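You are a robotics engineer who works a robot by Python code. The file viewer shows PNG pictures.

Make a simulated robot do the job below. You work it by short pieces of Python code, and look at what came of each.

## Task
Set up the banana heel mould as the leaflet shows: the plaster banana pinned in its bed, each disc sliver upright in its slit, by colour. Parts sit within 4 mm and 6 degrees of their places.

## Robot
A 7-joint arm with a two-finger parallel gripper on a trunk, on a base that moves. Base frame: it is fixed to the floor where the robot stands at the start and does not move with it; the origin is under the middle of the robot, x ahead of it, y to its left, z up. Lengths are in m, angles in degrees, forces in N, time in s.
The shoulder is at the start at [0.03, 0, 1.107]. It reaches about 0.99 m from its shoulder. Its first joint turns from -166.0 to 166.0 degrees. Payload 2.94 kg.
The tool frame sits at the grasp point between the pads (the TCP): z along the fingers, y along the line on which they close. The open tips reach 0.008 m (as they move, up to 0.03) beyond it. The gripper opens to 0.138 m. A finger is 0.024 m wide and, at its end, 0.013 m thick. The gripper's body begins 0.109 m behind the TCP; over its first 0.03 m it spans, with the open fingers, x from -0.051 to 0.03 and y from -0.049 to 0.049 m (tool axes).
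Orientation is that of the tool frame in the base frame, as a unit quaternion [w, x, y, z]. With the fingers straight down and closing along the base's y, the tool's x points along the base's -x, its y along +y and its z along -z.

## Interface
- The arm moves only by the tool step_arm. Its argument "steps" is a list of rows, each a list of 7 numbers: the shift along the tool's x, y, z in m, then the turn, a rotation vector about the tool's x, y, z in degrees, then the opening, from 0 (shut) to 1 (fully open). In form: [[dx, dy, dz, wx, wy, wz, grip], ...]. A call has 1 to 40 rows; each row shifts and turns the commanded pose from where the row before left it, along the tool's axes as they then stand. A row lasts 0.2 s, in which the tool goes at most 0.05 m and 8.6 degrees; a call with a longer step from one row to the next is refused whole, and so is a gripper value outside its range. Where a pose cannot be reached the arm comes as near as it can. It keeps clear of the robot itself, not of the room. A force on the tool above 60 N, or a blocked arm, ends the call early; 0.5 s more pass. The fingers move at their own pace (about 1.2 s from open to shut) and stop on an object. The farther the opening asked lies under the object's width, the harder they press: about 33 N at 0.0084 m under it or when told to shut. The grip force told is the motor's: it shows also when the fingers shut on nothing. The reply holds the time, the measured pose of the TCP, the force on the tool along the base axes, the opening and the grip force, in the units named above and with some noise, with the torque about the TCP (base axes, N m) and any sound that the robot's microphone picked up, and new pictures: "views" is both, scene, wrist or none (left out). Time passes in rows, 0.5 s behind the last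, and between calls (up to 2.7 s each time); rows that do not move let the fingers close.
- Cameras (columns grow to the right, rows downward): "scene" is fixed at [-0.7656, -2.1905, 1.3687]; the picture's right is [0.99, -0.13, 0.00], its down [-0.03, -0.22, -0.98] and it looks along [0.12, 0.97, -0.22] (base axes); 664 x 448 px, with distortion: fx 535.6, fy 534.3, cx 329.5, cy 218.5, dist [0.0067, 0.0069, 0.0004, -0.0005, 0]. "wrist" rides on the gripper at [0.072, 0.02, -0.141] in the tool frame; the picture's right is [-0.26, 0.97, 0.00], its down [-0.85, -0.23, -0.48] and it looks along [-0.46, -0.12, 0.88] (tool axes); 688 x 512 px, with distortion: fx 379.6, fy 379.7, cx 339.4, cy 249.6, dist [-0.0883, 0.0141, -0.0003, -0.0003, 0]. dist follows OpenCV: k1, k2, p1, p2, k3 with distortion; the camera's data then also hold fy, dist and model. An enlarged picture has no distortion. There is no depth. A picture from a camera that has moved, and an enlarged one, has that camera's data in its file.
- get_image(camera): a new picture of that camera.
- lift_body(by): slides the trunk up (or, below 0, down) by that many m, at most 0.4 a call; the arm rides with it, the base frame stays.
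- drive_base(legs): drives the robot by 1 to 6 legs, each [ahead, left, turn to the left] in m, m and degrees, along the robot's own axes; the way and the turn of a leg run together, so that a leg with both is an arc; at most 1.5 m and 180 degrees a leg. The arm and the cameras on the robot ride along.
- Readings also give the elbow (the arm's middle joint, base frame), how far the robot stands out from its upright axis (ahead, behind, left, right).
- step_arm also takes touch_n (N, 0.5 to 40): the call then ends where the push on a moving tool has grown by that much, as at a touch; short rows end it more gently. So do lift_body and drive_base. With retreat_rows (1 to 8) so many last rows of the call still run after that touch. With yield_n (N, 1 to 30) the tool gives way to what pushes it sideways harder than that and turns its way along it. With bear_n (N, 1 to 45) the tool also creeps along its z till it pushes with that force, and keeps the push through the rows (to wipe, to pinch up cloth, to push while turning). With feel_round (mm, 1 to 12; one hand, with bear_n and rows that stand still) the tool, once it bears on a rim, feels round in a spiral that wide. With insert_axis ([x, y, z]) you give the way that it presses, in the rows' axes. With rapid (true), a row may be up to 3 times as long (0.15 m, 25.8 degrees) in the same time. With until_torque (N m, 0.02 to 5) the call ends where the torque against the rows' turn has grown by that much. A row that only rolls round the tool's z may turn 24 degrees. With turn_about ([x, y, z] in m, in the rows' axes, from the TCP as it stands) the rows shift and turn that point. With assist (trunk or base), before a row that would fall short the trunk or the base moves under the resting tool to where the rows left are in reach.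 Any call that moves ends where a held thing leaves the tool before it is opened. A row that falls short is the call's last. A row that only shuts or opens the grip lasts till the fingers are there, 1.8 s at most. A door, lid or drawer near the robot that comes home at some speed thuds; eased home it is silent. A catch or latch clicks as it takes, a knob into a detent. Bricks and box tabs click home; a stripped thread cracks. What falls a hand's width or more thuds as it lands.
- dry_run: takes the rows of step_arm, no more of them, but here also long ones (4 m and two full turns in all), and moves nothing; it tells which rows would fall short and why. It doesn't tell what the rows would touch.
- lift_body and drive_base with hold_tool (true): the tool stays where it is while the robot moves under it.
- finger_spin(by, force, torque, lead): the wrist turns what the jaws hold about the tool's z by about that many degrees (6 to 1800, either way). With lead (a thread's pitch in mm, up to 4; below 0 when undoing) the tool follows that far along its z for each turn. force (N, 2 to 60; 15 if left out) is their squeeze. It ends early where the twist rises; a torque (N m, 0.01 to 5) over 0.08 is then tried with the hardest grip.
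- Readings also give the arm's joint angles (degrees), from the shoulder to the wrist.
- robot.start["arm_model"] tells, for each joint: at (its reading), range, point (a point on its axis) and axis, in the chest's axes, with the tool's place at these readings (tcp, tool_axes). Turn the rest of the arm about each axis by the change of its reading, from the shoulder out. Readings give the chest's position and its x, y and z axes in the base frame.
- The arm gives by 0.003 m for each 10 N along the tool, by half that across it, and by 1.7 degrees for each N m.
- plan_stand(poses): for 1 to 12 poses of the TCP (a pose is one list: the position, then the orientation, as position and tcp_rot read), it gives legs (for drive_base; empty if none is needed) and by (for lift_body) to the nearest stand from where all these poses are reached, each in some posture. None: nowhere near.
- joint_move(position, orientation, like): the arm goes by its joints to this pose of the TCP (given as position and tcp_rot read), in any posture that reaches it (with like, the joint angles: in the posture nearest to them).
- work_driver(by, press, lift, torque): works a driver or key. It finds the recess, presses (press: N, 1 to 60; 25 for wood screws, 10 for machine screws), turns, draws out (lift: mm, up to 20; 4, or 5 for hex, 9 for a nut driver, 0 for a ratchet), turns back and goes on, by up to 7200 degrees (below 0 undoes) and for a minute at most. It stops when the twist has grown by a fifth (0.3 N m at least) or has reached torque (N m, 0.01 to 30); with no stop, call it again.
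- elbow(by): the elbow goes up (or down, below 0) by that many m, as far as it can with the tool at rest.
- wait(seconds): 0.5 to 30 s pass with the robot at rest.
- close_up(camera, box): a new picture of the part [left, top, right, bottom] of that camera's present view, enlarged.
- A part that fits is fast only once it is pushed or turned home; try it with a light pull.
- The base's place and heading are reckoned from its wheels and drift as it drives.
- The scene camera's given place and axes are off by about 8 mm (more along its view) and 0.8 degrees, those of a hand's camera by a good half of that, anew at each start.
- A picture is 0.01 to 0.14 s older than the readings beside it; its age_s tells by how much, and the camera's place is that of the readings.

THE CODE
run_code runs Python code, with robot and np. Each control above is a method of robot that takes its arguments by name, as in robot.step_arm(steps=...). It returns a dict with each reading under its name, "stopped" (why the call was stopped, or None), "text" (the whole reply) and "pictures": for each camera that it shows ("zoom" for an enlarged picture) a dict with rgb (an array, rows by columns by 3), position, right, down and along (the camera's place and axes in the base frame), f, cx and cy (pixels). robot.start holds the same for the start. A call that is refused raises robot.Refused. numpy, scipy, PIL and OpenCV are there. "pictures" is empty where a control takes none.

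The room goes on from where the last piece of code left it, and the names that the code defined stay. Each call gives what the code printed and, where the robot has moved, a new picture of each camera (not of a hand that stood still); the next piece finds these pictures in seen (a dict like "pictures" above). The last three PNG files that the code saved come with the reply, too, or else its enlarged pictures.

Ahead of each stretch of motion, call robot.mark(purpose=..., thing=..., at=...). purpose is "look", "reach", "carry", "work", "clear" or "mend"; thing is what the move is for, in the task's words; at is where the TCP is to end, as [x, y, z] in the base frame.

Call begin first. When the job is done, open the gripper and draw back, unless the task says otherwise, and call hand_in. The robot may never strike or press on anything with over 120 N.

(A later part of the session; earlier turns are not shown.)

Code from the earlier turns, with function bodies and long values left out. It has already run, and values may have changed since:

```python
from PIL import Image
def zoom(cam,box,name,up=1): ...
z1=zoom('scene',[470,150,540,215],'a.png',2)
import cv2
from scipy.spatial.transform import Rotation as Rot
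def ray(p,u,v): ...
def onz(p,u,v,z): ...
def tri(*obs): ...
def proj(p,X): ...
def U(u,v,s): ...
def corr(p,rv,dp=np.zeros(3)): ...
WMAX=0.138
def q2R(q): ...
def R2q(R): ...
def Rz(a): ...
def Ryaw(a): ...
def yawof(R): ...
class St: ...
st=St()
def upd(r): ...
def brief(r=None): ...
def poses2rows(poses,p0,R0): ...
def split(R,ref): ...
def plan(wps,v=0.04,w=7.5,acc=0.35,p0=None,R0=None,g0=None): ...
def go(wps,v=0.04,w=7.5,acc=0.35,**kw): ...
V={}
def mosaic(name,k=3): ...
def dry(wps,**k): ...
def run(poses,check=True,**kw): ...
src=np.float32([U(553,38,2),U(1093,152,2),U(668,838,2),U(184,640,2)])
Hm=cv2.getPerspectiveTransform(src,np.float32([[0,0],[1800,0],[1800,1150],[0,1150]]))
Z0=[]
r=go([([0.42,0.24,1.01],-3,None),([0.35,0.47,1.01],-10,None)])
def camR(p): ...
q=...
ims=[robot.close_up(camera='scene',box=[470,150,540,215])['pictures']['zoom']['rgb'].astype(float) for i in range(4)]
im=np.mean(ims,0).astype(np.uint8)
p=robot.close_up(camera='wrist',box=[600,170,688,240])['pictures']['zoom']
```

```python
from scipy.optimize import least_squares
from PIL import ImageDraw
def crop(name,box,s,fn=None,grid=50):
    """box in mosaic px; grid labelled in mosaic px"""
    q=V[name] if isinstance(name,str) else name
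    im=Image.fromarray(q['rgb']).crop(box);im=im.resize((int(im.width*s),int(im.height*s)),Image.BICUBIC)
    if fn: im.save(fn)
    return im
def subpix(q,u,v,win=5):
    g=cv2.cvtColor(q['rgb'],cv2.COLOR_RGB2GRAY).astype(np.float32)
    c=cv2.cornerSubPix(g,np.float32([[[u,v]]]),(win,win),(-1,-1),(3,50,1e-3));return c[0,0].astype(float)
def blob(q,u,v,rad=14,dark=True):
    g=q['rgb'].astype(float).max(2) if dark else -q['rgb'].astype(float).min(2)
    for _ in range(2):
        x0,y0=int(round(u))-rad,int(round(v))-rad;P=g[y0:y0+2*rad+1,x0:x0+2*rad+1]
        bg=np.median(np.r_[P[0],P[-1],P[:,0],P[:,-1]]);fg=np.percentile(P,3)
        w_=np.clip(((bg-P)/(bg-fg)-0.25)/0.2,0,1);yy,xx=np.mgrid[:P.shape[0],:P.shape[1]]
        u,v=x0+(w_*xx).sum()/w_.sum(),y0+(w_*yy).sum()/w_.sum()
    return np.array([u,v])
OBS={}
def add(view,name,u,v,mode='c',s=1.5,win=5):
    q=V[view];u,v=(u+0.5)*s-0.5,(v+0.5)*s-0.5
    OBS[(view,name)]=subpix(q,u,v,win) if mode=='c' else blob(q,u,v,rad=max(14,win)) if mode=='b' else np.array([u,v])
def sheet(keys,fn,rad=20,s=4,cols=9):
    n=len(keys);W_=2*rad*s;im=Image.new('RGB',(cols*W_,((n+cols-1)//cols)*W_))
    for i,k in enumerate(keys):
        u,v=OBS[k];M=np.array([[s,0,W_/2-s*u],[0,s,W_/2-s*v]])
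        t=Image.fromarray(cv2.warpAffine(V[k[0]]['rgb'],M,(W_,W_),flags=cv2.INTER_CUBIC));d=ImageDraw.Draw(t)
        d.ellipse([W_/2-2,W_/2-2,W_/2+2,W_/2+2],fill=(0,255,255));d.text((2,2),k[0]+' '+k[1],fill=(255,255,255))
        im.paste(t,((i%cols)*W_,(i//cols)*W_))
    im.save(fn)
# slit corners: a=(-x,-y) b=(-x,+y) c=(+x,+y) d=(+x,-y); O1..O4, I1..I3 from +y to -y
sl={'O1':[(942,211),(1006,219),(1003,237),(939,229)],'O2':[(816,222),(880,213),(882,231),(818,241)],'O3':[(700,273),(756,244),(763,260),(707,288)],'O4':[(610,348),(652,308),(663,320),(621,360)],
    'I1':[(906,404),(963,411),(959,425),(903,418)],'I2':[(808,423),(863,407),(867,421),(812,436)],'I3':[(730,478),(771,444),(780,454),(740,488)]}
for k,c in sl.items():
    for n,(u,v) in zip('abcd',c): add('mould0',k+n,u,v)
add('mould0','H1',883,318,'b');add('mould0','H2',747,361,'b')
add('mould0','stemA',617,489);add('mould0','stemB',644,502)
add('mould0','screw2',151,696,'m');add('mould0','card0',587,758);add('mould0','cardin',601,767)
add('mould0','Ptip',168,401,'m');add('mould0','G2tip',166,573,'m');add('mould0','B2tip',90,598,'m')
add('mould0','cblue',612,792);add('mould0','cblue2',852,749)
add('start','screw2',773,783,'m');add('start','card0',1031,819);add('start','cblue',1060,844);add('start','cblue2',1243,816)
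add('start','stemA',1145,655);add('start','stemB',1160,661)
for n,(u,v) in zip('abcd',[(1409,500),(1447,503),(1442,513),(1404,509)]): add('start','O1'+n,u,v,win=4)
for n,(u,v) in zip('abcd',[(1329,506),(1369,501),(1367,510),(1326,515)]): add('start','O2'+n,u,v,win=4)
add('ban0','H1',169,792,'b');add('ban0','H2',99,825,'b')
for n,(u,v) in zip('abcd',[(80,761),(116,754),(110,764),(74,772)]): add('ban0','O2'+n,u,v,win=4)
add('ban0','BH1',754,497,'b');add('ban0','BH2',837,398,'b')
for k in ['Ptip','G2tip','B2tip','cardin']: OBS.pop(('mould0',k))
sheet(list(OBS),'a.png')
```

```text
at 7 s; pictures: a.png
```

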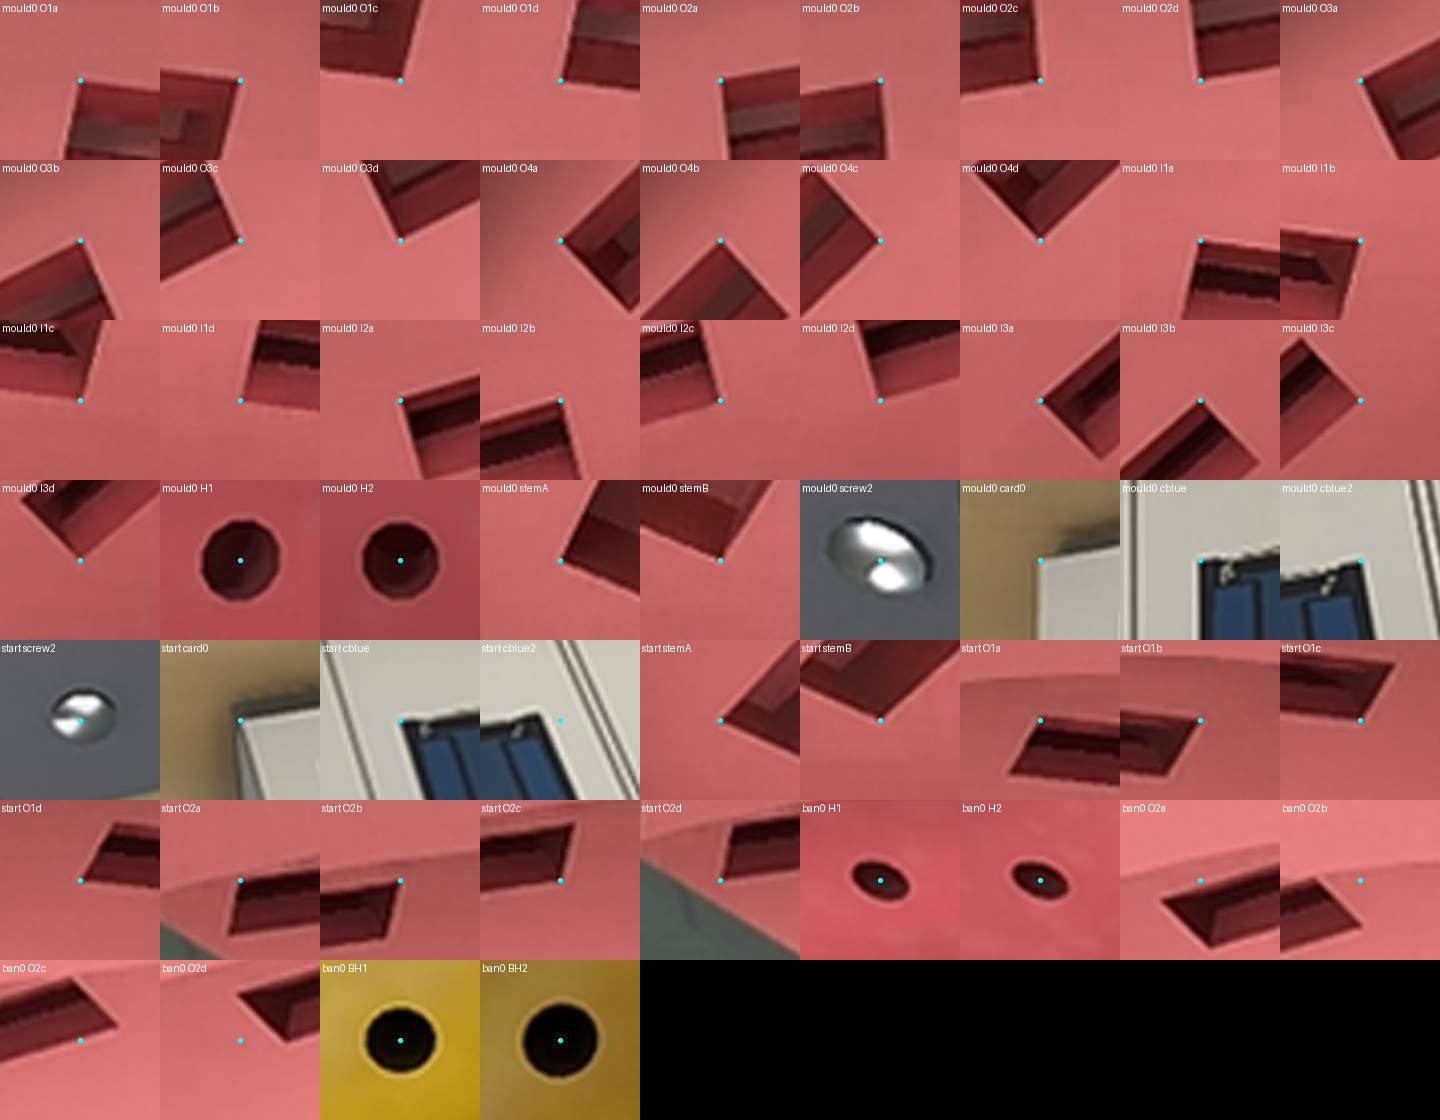

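```python
def nudge(k,du,dv,win=4,ref=True):
    u,v=OBS[k]+np.array([du,dv])/4
    OBS[k]=subpix(V[k[0]],u,v,win) if ref else np.array([u,v])
nudge(('start','cblue2'),-20,-7);nudge(('ban0','O2a'),-38,20);nudge(('ban0','O2b'),-46,-2);nudge(('ban0','O2c'),37,-14);nudge(('ban0','O2d'),46,2)
nudge(('start','screw2'),4,-3,ref=False);nudge(('mould0','screw2'),0,-4,ref=False)
for k in ['O2a','O2b','O2c','O2d']: print(OBS[('ban0',k)]/1.5)
CAL=np.zeros(6);DV={}
def cam(q,cal=None,dv=None):
    cal=CAL if cal is None else cal
    if isinstance(q,str):
        if dv is None: dv=DV.get(q)
        q=V[q]
    M=camR(q);u,_,vt=np.linalg.svd(M);M=u@vt
    o=dict(q);o['position']=q['position']+M@cal[:3];M=M@Rot.from_rotvec(cal[3:]).as_matrix()
    if dv is not None:
        o['position']=o['position']+dv[:3];M=Rot.from_rotvec(dv[3:]).as_matrix()@M
    o['right'],o['down'],o['along']=M.T;return o
PT={}
def BA(verbose=True,sp=0.0004,sr=0.0007):
    global CAL,DV
    names=sorted({k[1] for k in OBS});names=[n for n in names if sum(k[1]==n for k in OBS)>=2]
    keys=[k for k in OBS if k[1] in names];views=sorted({k[0] for k in keys})
    X0=np.array([tri(*[(cam(k[0]),*OBS[k]) for k in keys if k[1]==n])[0] for n in names])
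    idx={v:np.array([names.index(k[1]) for k in keys if k[0]==v]) for v in views};uv={v:np.array([OBS[k] for k in keys if k[0]==v]) for v in views}
    flo=[i for i,n in enumerate(names) if (n[0] in 'OI' and n[1].isdigit()) or n.startswith('stem')]
    rk=[i for i,n in enumerate(names) if n.startswith('R_')]
    nv=len(views)
    def res(x,parts=False):
        cal=x[:6];dv=x[6:6+6*nv].reshape(-1,6);X=x[6+6*nv:].reshape(-1,3)
        rr=[(proj(cam(V[v],cal,dv[i]),X[idx[v]])-uv[v]).ravel()/0.7 for i,v in enumerate(views)]
        if parts: return rr
        ex=[(X[g,2]-X[g,2].mean())/0.0001 for g in (flo,rk) if g]
        return np.concatenate(rr+ex+[cal[:3]/0.004,cal[3:]/0.008,(dv[:,:3]/sp).ravel(),(dv[:,3:]/sr).ravel()])
    s=least_squares(res,np.r_[CAL,np.zeros(6*nv),X0.ravel()],x_scale=1e-3)
    CAL=s.x[:6];DV={v:s.x[6+6*i:12+6*i] for i,v in enumerate(views)}
    for n,X in zip(names,s.x[6+6*nv:].reshape(-1,3)): PT[n]=X
    sd=np.sqrt(np.diag(np.linalg.inv(s.jac.T@s.jac)))
    print('CAL mm',CAL[:3]*1000,'deg',np.degrees(CAL[3:]),'sd',sd[:3]*1000,np.degrees(sd[3:6]))
    for v,rr in zip(views,res(s.x,True)):
        e=np.linalg.norm(rr.reshape(-1,2)*0.7,axis=1)
        print(v,'n',len(e),'rms %.2f'%np.sqrt((e**2).mean()),'worst',names[idx[v][e.argmax()]],'%.1f'%e.max(),'dv',DV[v][:3]*1000,np.degrees(DV[v][3:]))
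    if verbose:
        for i,n in enumerate(names): print(n,PT[n],sd[6+6*nv+3*i:9+6*nv+3*i]*1000)
BA()
for z in (0.825,0.83):
    print([onz(cam('ban0'),*OBS[('ban0',n)],z) for n in ('BH1','BH2')],np.linalg.norm(np.subtract(*[onz(cam('ban0'),*OBS[('ban0',n)],z) for n in ('BH1','BH2')])))
```

```text
[ 73.573  764.4594]
[108.5287 753.8195]
[116.5126 761.7984]
[ 81.8957 772.631 ]
CAL mm [0.157  2.7594 1.4526] deg [-0.1815  0.1887 -0.2376] sd [3.6746 3.7777 3.9347] [0.1608 0.0807 0.0728]
ban0 n 6 rms 0.20 worst O2c 0.3 dv [-0.0571 -0.1753  0.1901] [-0.0245  0.0002 -0.0094]
mould0 n 16 rms 0.19 worst O1a 0.5 dv [ 0.2955  0.2059 -0.3197] [ 0.0252 -0.0079 -0.0012]
start n 14 rms 0.33 worst O1a 0.8 dv [-0.2384 -0.0306  0.1296] [-0.001   0.0104  0.013 ]
H1 [0.4407 0.0411 0.8234] [3.7543 3.6549 4.1079]
H2 [ 0.4431 -0.0171  0.824 ] [3.7692 3.6329 4.1382]
O1a [0.4059 0.0684 0.8332] [3.7721 3.6927 4.0827]
O1b [0.4148 0.0909 0.8332] [3.7669 3.7004 4.083 ]
O1c [0.4207 0.0885 0.8332] [3.7651 3.6939 4.0831]
O1d [0.4117 0.066  0.8332] [3.7701 3.6867 4.0828]
O2a [0.398  0.0218 0.8332] [3.7823 3.6771 4.0822]
O2b [0.4003 0.0459 0.8332] [3.7759 3.6817 4.0813]
O2c [0.4067 0.0453 0.8332] [3.7721 3.6766 4.0818]
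O2d [0.4044 0.0212 0.8332] [3.7785 3.6722 4.0827]
card0 [ 0.6452 -0.17    0.8095] [3.8549 3.4917 4.2507]
cblue [ 0.6562 -0.1547  0.828 ] [3.8396 3.4785 4.2464]
cblue2 [ 0.6604 -0.0175  0.8277] [3.8051 3.4991 4.258 ]
screw2 [ 0.526  -0.3545  0.8368] [3.8858 3.5663 4.1833]
stemA [ 0.4808 -0.0873  0.8332] [3.7737 3.5912 4.0833]
stemB [ 0.4894 -0.0774  0.8332] [3.7712 3.5864 4.0835]
[array([0.4126, 0.437 , 0.825 ]), array([0.3848, 0.4904, 0.825 ])] 0.060227625623829946
[array([0.4107, 0.438 , 0.83  ]), array([0.3832, 0.4906, 0.83  ])] 0.05931069265434045
at 7 s; pictures: none, as the robot has not moved
```

```python
FL=zoom('wrist',[90,245,215,355],'a.png',2)
FR=zoom('wrist',[485,165,615,275],'b.png',2)
```

```text
at 7 s; pictures: a.png, b.png
```

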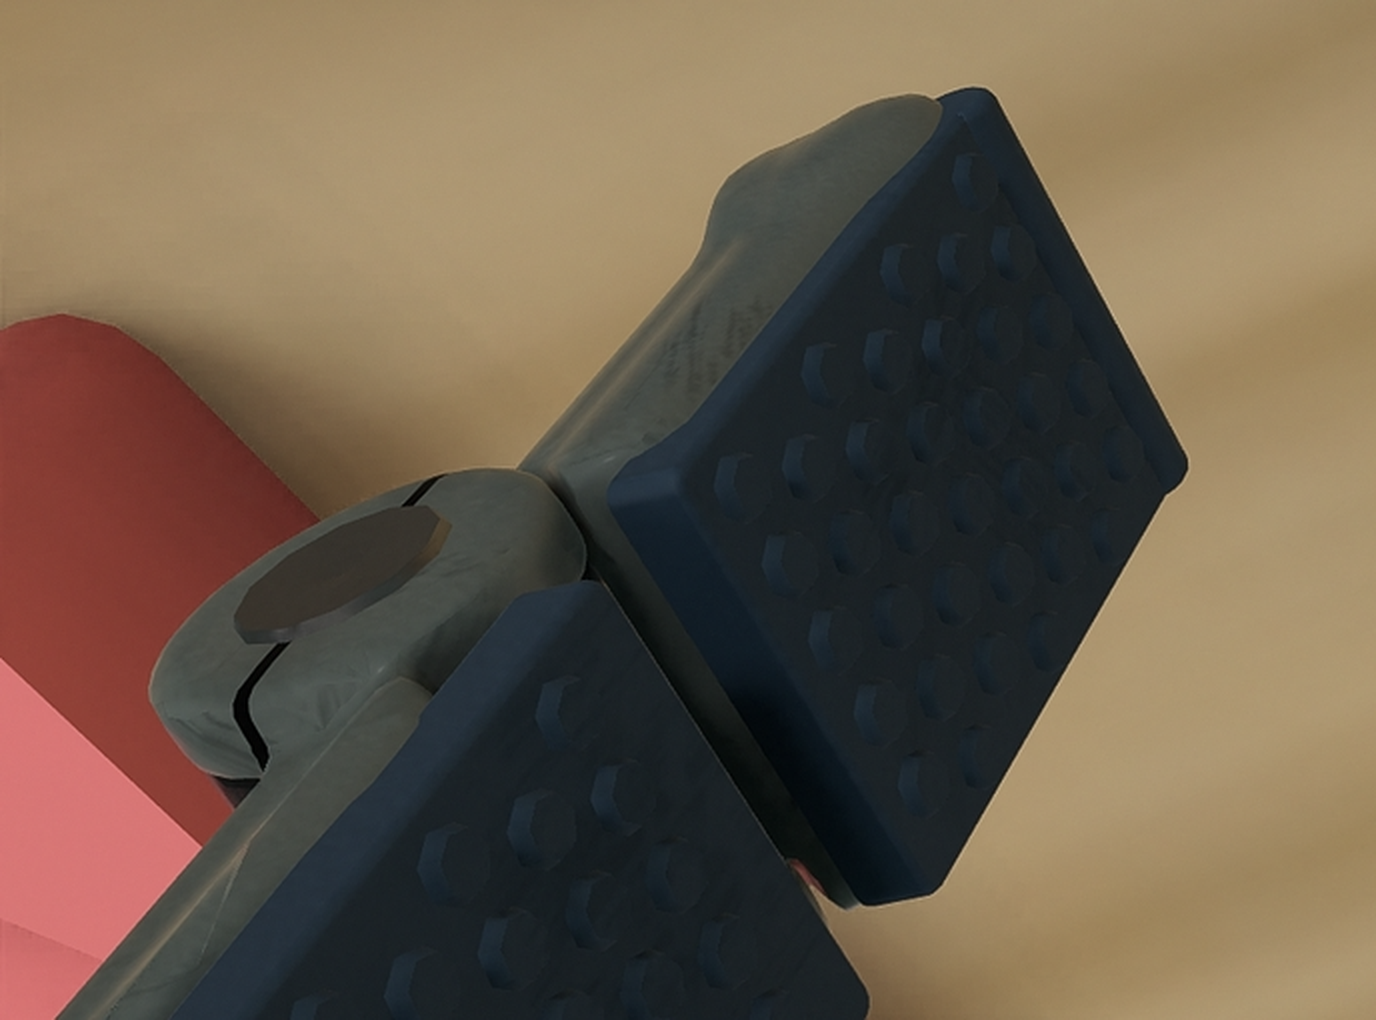

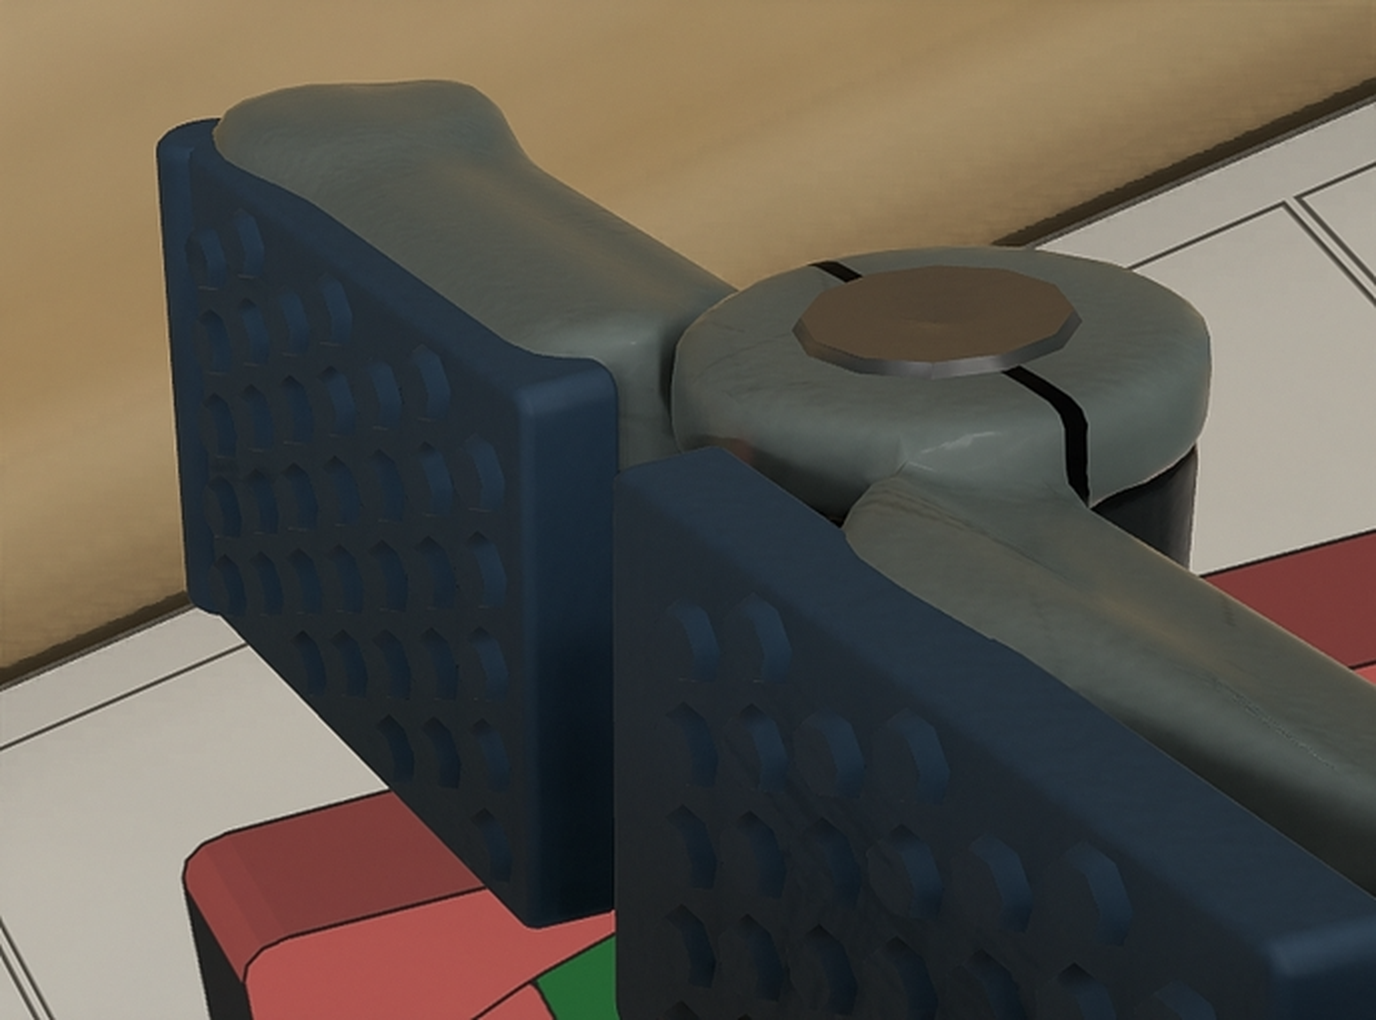

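```python
# nominal mount (camera axes in the tool frame)
def ortho(M):
    u,_,vt=np.linalg.svd(M);return u@vt
print((Ryaw(0).T@camR(V['start'])).T,(Ryaw(0).T@camR(V['mould0'])).T,(Ryaw(-10).T@camR(V['ban0'])).T,sep='\n')
print(Ryaw(0).T@(V['mould0']['position']-[0.44,-0.01,1.0]),Ryaw(-10).T@(V['ban0']['position']-[0.35,0.47,1.01]))
MC=ortho(Ryaw(0).T@camR(V['start']));PC=np.array([0.072,0.020,-0.1413])
def toolcam(p,cal=None):
    q=dict(p);q['position']=PC.copy();q['right'],q['down'],q['along']=MC.T
    return cam(q,cal)
def f_(x):
    cal=np.r_[x[:3],CAL[3:]];a=x[3];h=0.06885;zt=0.008
    return np.r_[(proj(toolcam(FL,cal),[[a,-h,zt],[-a,-h,zt]])-[U(992,90,2),U(1190,470,2)]).ravel(),(proj(toolcam(FR,cal),[[a,h,zt],[-a,h,zt]])-[U(157,143,2),U(188,602,2)]).ravel()]
s=least_squares(f_,[0,0,0,0.012],x_scale=1e-3);print(s.x*1000,s.fun,'tool-frame offset',MC@s.x[:3]*1000, 'BA',MC@CAL[:3]*1000)
```

```text
[[-0.263   0.9648 -0.001 ]
 [-0.8488 -0.2318 -0.475 ]
 [-0.4586 -0.124   0.88  ]]
[[-0.2617  0.9652  0.0026]
 [-0.8491 -0.2289 -0.4761]
 [-0.4589 -0.1269  0.8794]]
[[-0.2593  0.9658  0.0013]
 [-0.8506 -0.2277 -0.474 ]
 [-0.4575 -0.1241  0.8805]]
[ 0.0752  0.0192 -0.1432] [ 0.0744  0.0191 -0.1432]
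[-0.4898 -2.5323  2.5308 11.8562] [-1.0458  0.6075  1.0176 -1.071  -0.1429 -0.0278  0.2414  0.4162] tool-frame offset [ 1.1178 -0.1994  3.4305] BA [-3.0498 -0.6685 -0.0328]
at 7 s; pictures: none, as the robot has not moved
```

```python
FCAL=s.x[:3].copy();PCT=PC+MC@FCAL
import inspect
def BA(verbose=False,sp=0.0004,sr=0.0007,show=None):
    global CAL,DV
    names=sorted({k[1] for k in OBS});names=[n for n in names if sum(k[1]==n for k in OBS)>=2]
    keys=[k for k in OBS if k[1] in names];views=[v for v in V if any(k[0]==v for k in keys)]
    X0=np.array([tri(*[(cam(k[0]),*OBS[k]) for k in keys if k[1]==n])[0] for n in names])
    idx={v:np.array([names.index(k[1]) for k in keys if k[0]==v]) for v in views};uv={v:np.array([OBS[k] for k in keys if k[0]==v]) for v in views}
    flo=[i for i,n in enumerate(names) if (n[0] in 'OI' and n[1].isdigit()) or n.startswith('stem')]
    rk=[i for i,n in enumerate(names) if n.startswith('R_')]
    nv=len(views)
    def res(x,parts=False):
        cal=x[:6];dv=x[6:6+6*nv].reshape(-1,6);X=x[6+6*nv:].reshape(-1,3)
        rr=[(proj(cam(V[v],cal,dv[i]),X[idx[v]])-uv[v]).ravel()/0.7 for i,v in enumerate(views)]
        if parts: return rr
        ex=[(X[g,2]-X[g,2].mean())/0.0001 for g in (flo,rk) if g]
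        return np.concatenate(rr+ex+[(cal[:3]-FCAL)/0.001,cal[3:]/0.008,(dv[:,:3]/sp).ravel(),(dv[:,3:]/sr).ravel()])
    s=least_squares(res,np.r_[CAL,np.concatenate([DV.get(v,np.zeros(6)) for v in views]),X0.ravel()],x_scale=1e-3,max_nfev=12)
    CAL=s.x[:6];DV.update({v:s.x[6+6*i:12+6*i] for i,v in enumerate(views)})
    for n,X in zip(names,s.x[6+6*nv:].reshape(-1,3)): PT[n]=X
    sd=np.sqrt(np.diag(np.linalg.inv(s.jac.T@s.jac)))
    print('CAL mm (tool)',MC@CAL[:3]*1000,'deg',np.degrees(CAL[3:]),'sd',sd[:3]*1000,np.degrees(sd[3:6]))
    for v,rr in zip(views,res(s.x,True)):
        e=np.linalg.norm(rr.reshape(-1,2)*0.7,axis=1)
        print(v,'n',len(e),'rms %.2f'%np.sqrt((e**2).mean()),'worst',names[idx[v][e.argmax()]],'%.1f'%e.max(),'dv',(DV[v][:3]*1000).round(2),np.degrees(DV[v][3:]).round(3))
    for i,n in enumerate(names):
        if verbose or (show and n in show): print(n,PT[n],sd[6+6*nv+3*i:9+6*nv+3*i]*1000)
BA(show=['H1','H2','O1a'])
def toolpose(q):
    c=cam(q);R=camR(c)@(MC@Rot.from_rotvec(CAL[3:]).as_matrix()).T
    return c['position']-R@PCT,R
def sync(q=None):
    if q is None: q=robot.get_image(camera='wrist')['pictures']['wrist']
    p,R=toolpose(q);print('sync: pose',p,'yaw %.2f'%yawof(R),'z',R[:,2],'off cmd mm',((p-st.cp)*1000).round(2),'off reading',((p-st.p)*1000).round(2));st.cp,st.cR=p,R
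def fromspacing(view,a,b,D):
    from scipy.optimize import brentq
    z=brentq(lambda z:np.linalg.norm(onz(cam(view),*OBS[(view,a)],z)-onz(cam(view),*OBS[(view,b)],z))-D,0.7,1.0)
    return onz(cam(view),*OBS[(view,a)],z),onz(cam(view),*OBS[(view,b)],z)
HD=np.linalg.norm(PT['H1']-PT['H2']);b1,b2=fromspacing('ban0','BH1','BH2',HD);print(HD,b1,b2)
bm=(b1+b2)/2;yb=np.degrees(np.arctan2(*(b2-b1)[1::-1]))-180;print(bm,yb)
sync()
robot.mark(purpose='reach',thing='plaster banana',at=[bm[0],bm[1],0.843])
r=go([([bm[0],bm[1],0.895],yb,0.06)])
q=mosaic('ban1');Image.fromarray(q['rgb']).resize((1520,1120),Image.LANCZOS).save('a.png');sync('ban1')
SB=zoom('scene',[440,165,530,225],'b.png',2)
```

```text
CAL mm (tool) [ 0.8938 -0.2609  3.4284] deg [-0.1918  0.1718 -0.2321] sd [0.9941 0.996  0.9988] [0.1594 0.078  0.0618]
start n 14 rms 0.34 worst O1a 0.9 dv [-0.28 -0.03  0.15] [0.    0.012 0.014]
mould0 n 16 rms 0.20 worst O1a 0.5 dv [ 0.36  0.23 -0.36] [ 0.028 -0.01  -0.   ]
ban0 n 6 rms 0.23 worst O2c 0.3 dv [-0.08 -0.21  0.22] [-0.028  0.001 -0.012]
H1 [0.437  0.0414 0.8198] [1.373  1.2592 1.3765]
H2 [ 0.4393 -0.0168  0.8204] [1.3816 1.2214 1.4736]
O1a [0.4021 0.0688 0.8296] [1.3613 1.2864 1.3026]
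0.05825603043608644 [0.4045 0.44   0.8324] [0.3776 0.4917 0.8324]
[0.3911 0.4658 0.8324] -62.469772360384525
sync: pose [0.3475 0.4694 1.0118] yaw -9.78 z [-0.0021 -0.0017 -1.    ] off cmd mm [-2.53 -0.58  1.82] off reading [-1.23  2.82 -1.08]
t 8.9 pos [0.3926, 0.464, 0.8941] yaw -62.67 z [ 0.0007 -0.0027 -1.    ] F [0.7, 0.1, -0.6] T [0.0, 0.01, 0.01] w 0.0596 gf 0.1 stop None
   q [-40.6, 47.0, 18.7, 78.6, -16.4, 57.2, 125.4] chest [0.0015, -0.001, 1.1068]
   rows 9 err mm [ 1.515  -1.8256 -0.9   ] ["joints allow a turn about the tool's z of: [90.0, -320.0]"]
mosaic ban1 pose spread [0. 0. 0.] 4.440892098500626e-16 
sync: pose [0.3909 0.4647 0.895 ] yaw -62.59 z [ 0.0017 -0.0051 -1.    ] off cmd mm [-0.22 -1.09  0.  ] off reading [-1.73  0.73  0.9 ]
at 9 s; pictures: scene, wrist, a.png, b.png
```

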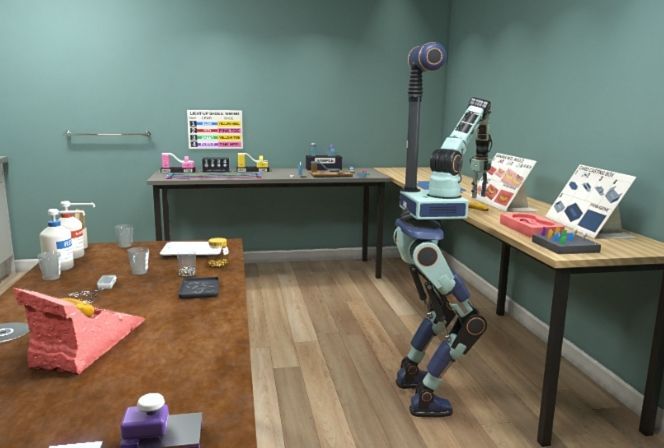

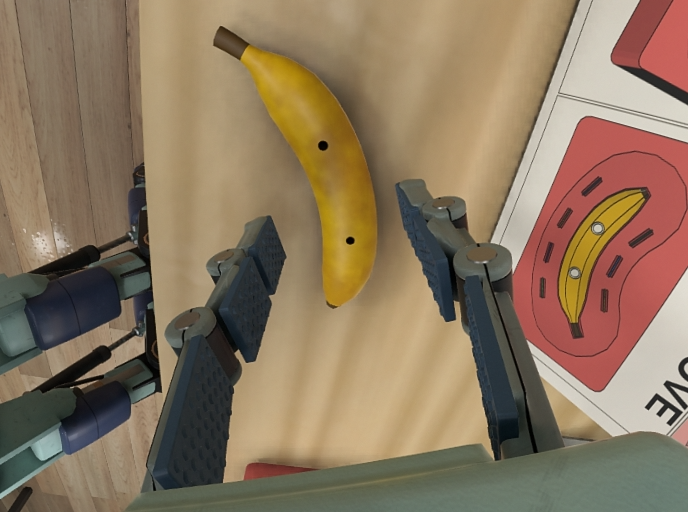

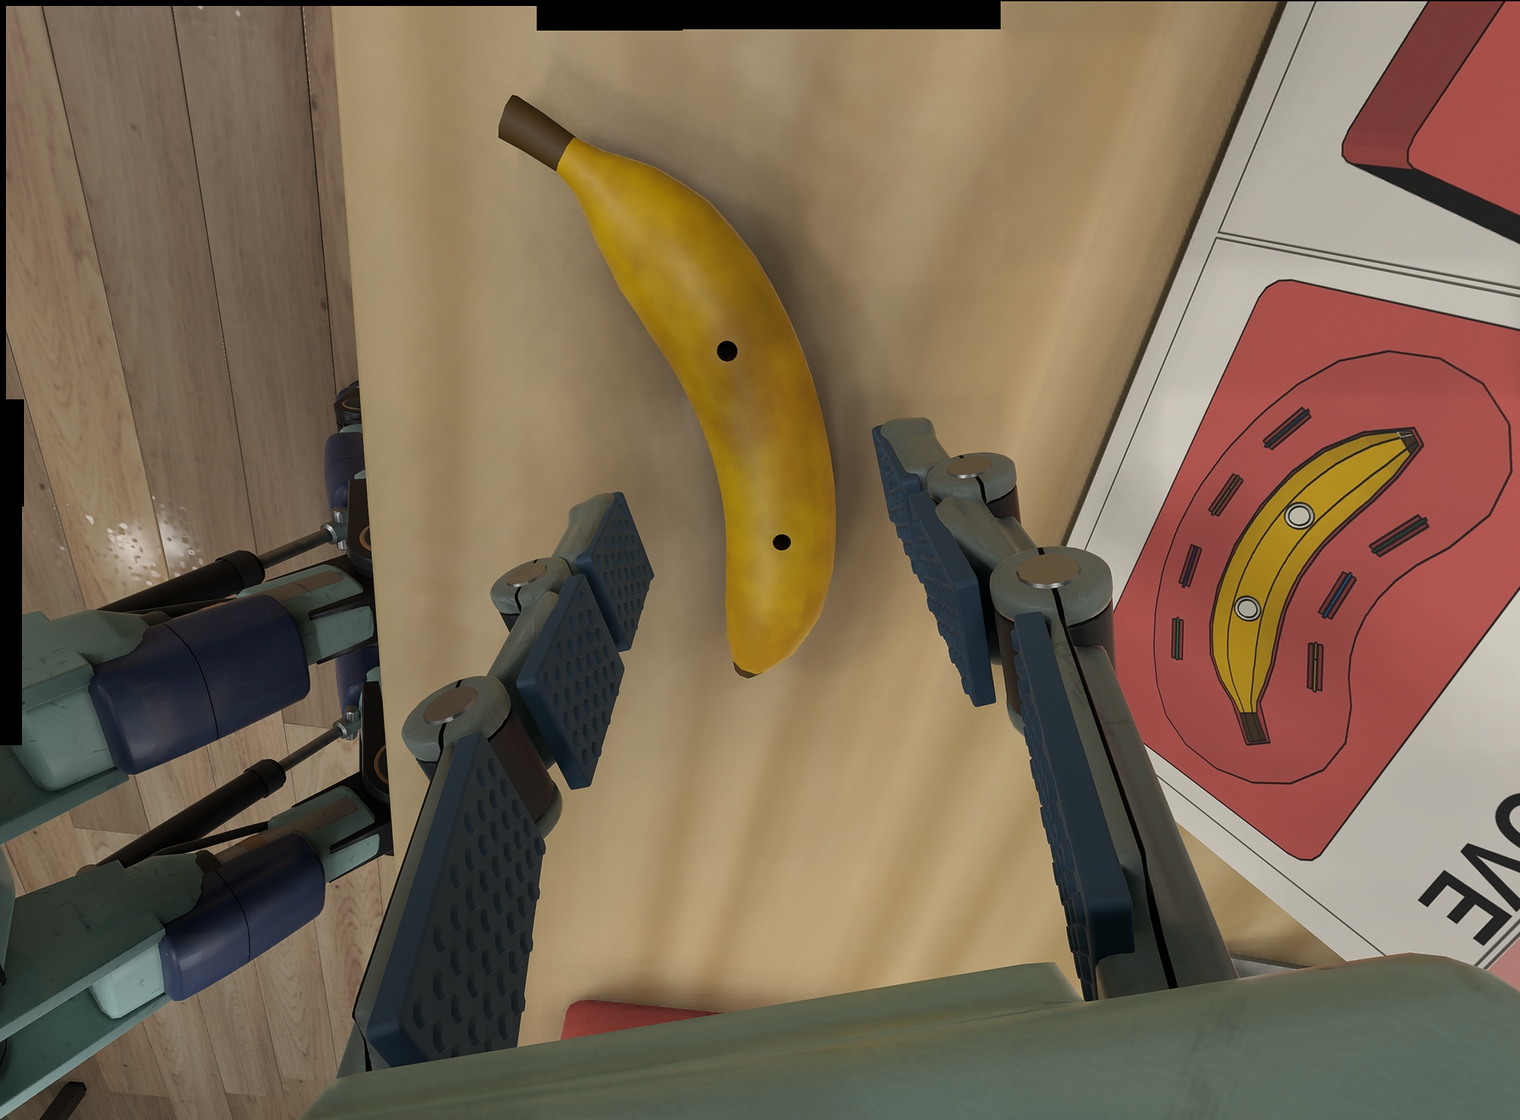

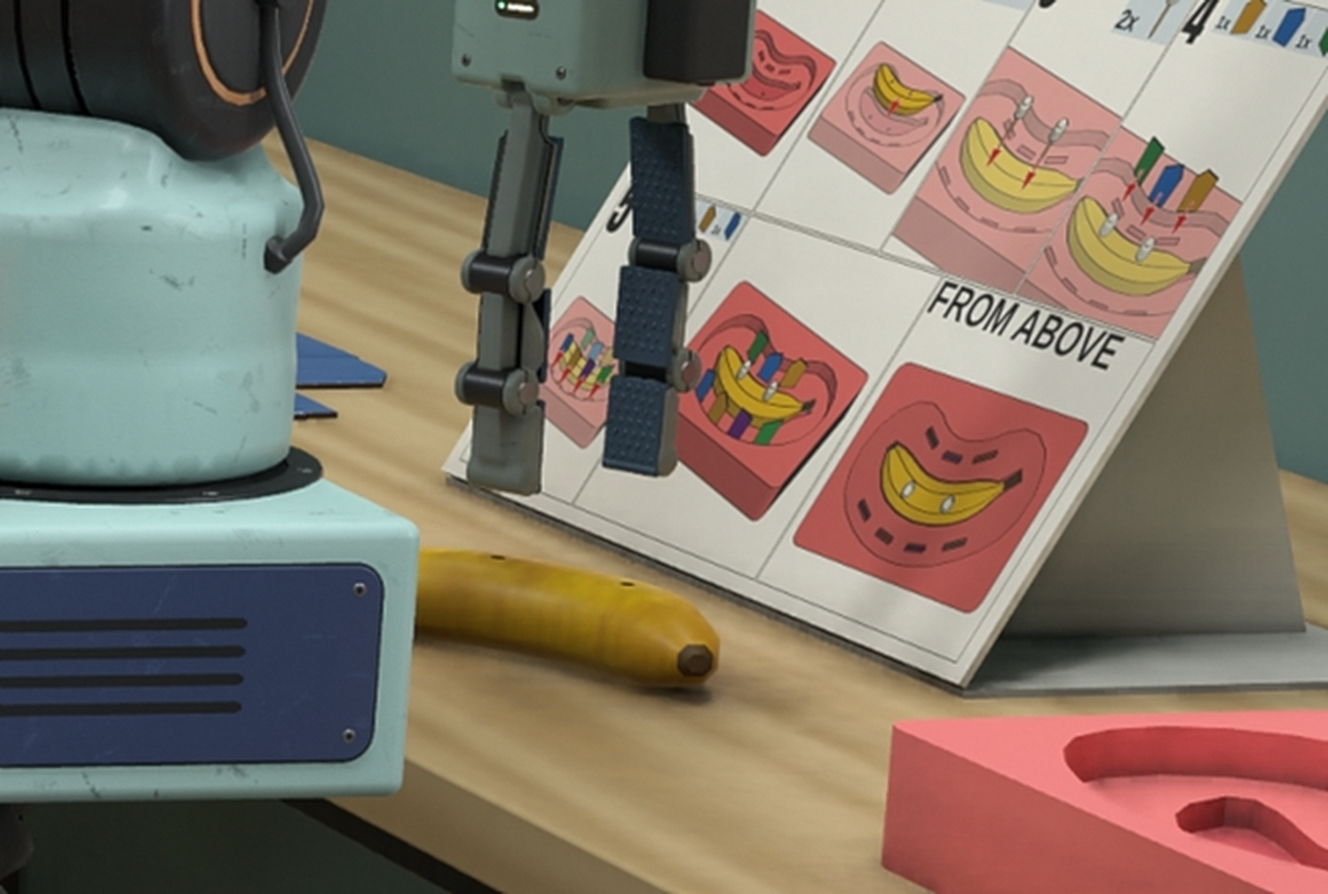

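```python
add('ban1','BH1',781,542,'b',win=22);add('ban1','BH2',727,351,'b',win=24)
def whiteblob(view,name,u,v,rad):
    q=V[view];u,v=(u+0.5)*1.5-0.5,(v+0.5)*1.5-0.5
    g=q['rgb'][...,2].astype(float);x0,y0=int(u)-rad,int(v)-rad;P=g[y0:y0+2*rad+1,x0:x0+2*rad+1]
    n,lab=cv2.connectedComponents((P>0.75*P[rad,rad]).astype(np.uint8),connectivity=4);yy,xx=np.nonzero(lab==lab[rad,rad]);OBS[(view,name)]=np.array([x0+xx.mean(),y0+yy.mean()])
whiteblob('ban1','Lp1',1299,516,30);whiteblob('ban1','Lp2',1248,608,30);whiteblob('ban0','Lp1',951,694,20);whiteblob('ban0','Lp2',896,716,20)
BA(show=['BH1','BH2','Lp1','Lp2','H1','H2','O1a'])
print(np.linalg.norm(PT['BH1']-PT['BH2']))
def intool(q,u,v,axis,val):
    c=dict(q);M=MC@Rot.from_rotvec(CAL[3:]).as_matrix();c['position']=PCT;c['right'],c['down'],c['along']=M.T
    o,d=ray(c,u,v);return o+d*(val-o[axis])/d[axis]
q=V['ban1']
for (u,v),x in [((622,492),0.0119),((654,576),-0.0119),((872,430),0.0119)]:
    print('tip',intool(q,*U(u,v,1/1.5),0,x),intool(q,*U(u,v,1/1.5),1,np.sign(u-750)*0.0298))
def orth(view,z,c,size,res=0.0002,yaw=0):
    """top view; picture up = +x, left = +y"""
    w_,h_=int(size[1]/res),int(size[0]/res)
    vv,uu=np.mgrid[:h_,:w_];X=np.stack([-(vv-h_/2)*res,-(uu-w_/2)*res,0*vv],-1).reshape(-1,3)@Rz(yaw).T+[c[0],c[1],z]
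    cq=cam(view);P=proj(cq,X).reshape(h_,w_,2).astype(np.float32)
    return cv2.remap(cq['rgb'],P[...,0],P[...,1],cv2.INTER_CUBIC)
bm=(PT['BH1']+PT['BH2'])/2;ab=np.degrees(np.arctan2(*(PT['BH2']-PT['BH1'])[1::-1]))
hm=(PT['H1']+PT['H2'])/2;ah=np.degrees(np.arctan2(*(PT['H2']-PT['H1'])[1::-1]));print(bm,ab,hm,ah)
A=orth('ban1',bm[2]-0.016,bm,(0.09,0.24),yaw=ab+90);A0=orth('ban0',bm[2]-0.016,bm,(0.09,0.24),yaw=ab+90);B=orth('mould0',PT['O1a'][2],hm,(0.09,0.24),yaw=ah+90)
Image.fromarray(np.vstack([A,A0,(A0//2+B//2)])).save('a.png')
```

```text
CAL mm (tool) [ 1.4882 -0.2376  3.4272] deg [-0.0962  0.1552 -0.2403] sd [0.6225 0.8536 0.9592] [0.126  0.0752 0.0612]
start n 14 rms 0.34 worst O1a 0.9 dv [-0.26 -0.04  0.23] [-0.001  0.002  0.017]
mould0 n 16 rms 0.20 worst O1a 0.5 dv [ 0.31  0.25 -0.47] [ 0.031 -0.003 -0.004]
ban0 n 10 rms 0.18 worst O2c 0.3 dv [-0.11 -0.3   0.16] [-0.036  0.006 -0.012]
ban1 n 4 rms 0.06 worst BH1 0.1 dv [0.06 0.09 0.08] [ 0.002 -0.005  0.001]
BH1 [0.4034 0.4401 0.8321] [0.6903 0.6604 1.8166]
BH2 [0.3766 0.4918 0.8318] [0.6604 0.6398 1.8162]
H1 [0.4358 0.0416 0.8193] [0.7638 0.802  1.2749]
H2 [ 0.4381 -0.0167  0.8199] [0.7894 0.7967 1.3511]
Lp1 [0.5295 0.4876 0.8546] [1.6766 0.6521 2.1899]
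Lp2 [0.5307 0.4591 0.8551] [1.4947 0.6876 1.9862]
O1a [0.4009 0.0689 0.8292] [0.752  0.8192 1.22  ]
0.058223017639593797
tip [ 0.0119 -0.0304  0.0291] [ 0.0126 -0.0298  0.0273]
tip [-0.0119 -0.0304  0.029 ] [-0.0109 -0.0298  0.0271]
tip [0.0119 0.0302 0.0284] [0.014  0.0298 0.0226]
[0.39   0.4659 0.832 ] 117.44322231054261 [0.4369 0.0124 0.8196] -87.72674791549223
at 9 s; pictures: a.png
```

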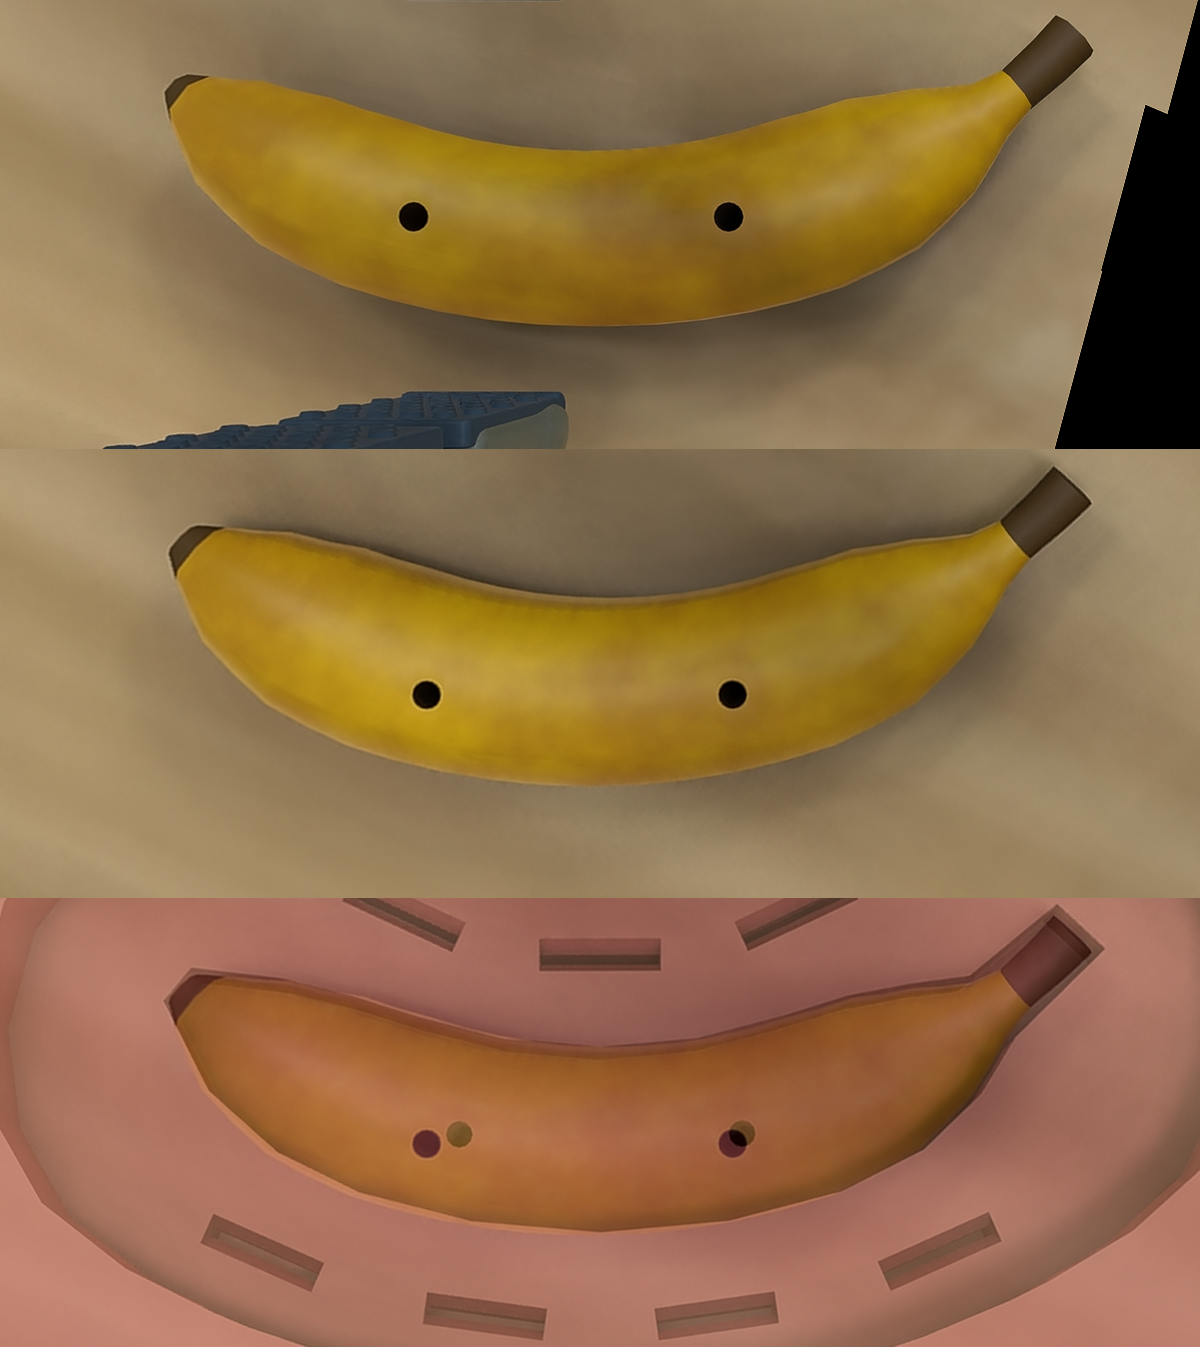

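```python
sync('ban1')
gp=bm+Rz(ab+90)@np.array([-0.0027,0,0]);gp[2]=0.842
print(gp)
robot.mark(purpose='reach',thing='plaster banana',at=list(map(float,gp)))
ps=plan([(gp,ab-180,0.05)],v=0.02)
ps+=[ps[-1],(ps[-1][0],ps[-1][1],0.028/WMAX),(ps[-1][0],ps[-1][1],0.028/WMAX)]
r=run(ps)
q=mosaic('ban2');Image.fromarray(q['rgb']).resize((1520,1120),Image.LANCZOS).save('a.png');sync('ban2')
SB=zoom('scene',[440,170,530,230],'b.png',2)
```

```text
sync: pose [0.3907 0.4654 0.8951] yaw -62.59 z [ 0.0017 -0.005  -1.    ] off cmd mm [-0.18  0.63  0.08] off reading [-1.91  1.37  0.98]
[0.3924 0.4672 0.842 ]
t 11.4 pos [0.3945, 0.469, 0.8427] yaw -62.77 z [ 0.0014  0.0062 -1.    ] F [-0.3, -0.6, 2.0] T [0.0, -0.03, 0.0] w 0.035 gf 19.2 stop None
   q [-41.4, 51.9, 17.1, 78.8, -17.0, 51.5, 125.6] chest [0.0012, -0.0012, 1.1068]
   rows 8 err mm [2.121  1.8277 0.7   ] ['mean force: [-0.31, -0.12, 0.58]', "joints allow a turn about the tool's z of: [90.0, -320.0]"]
mosaic ban2 pose spread [0. 0. 0.] 2.220446049250313e-16 
sync: pose [0.3938 0.4695 0.842 ] yaw -62.68 z [ 0.0004  0.0067 -1.    ] off cmd mm [1.45 2.35 0.02] off reading [-0.67  0.52 -0.68]
at 11 s; pictures: scene, wrist, a.png, b.png
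```

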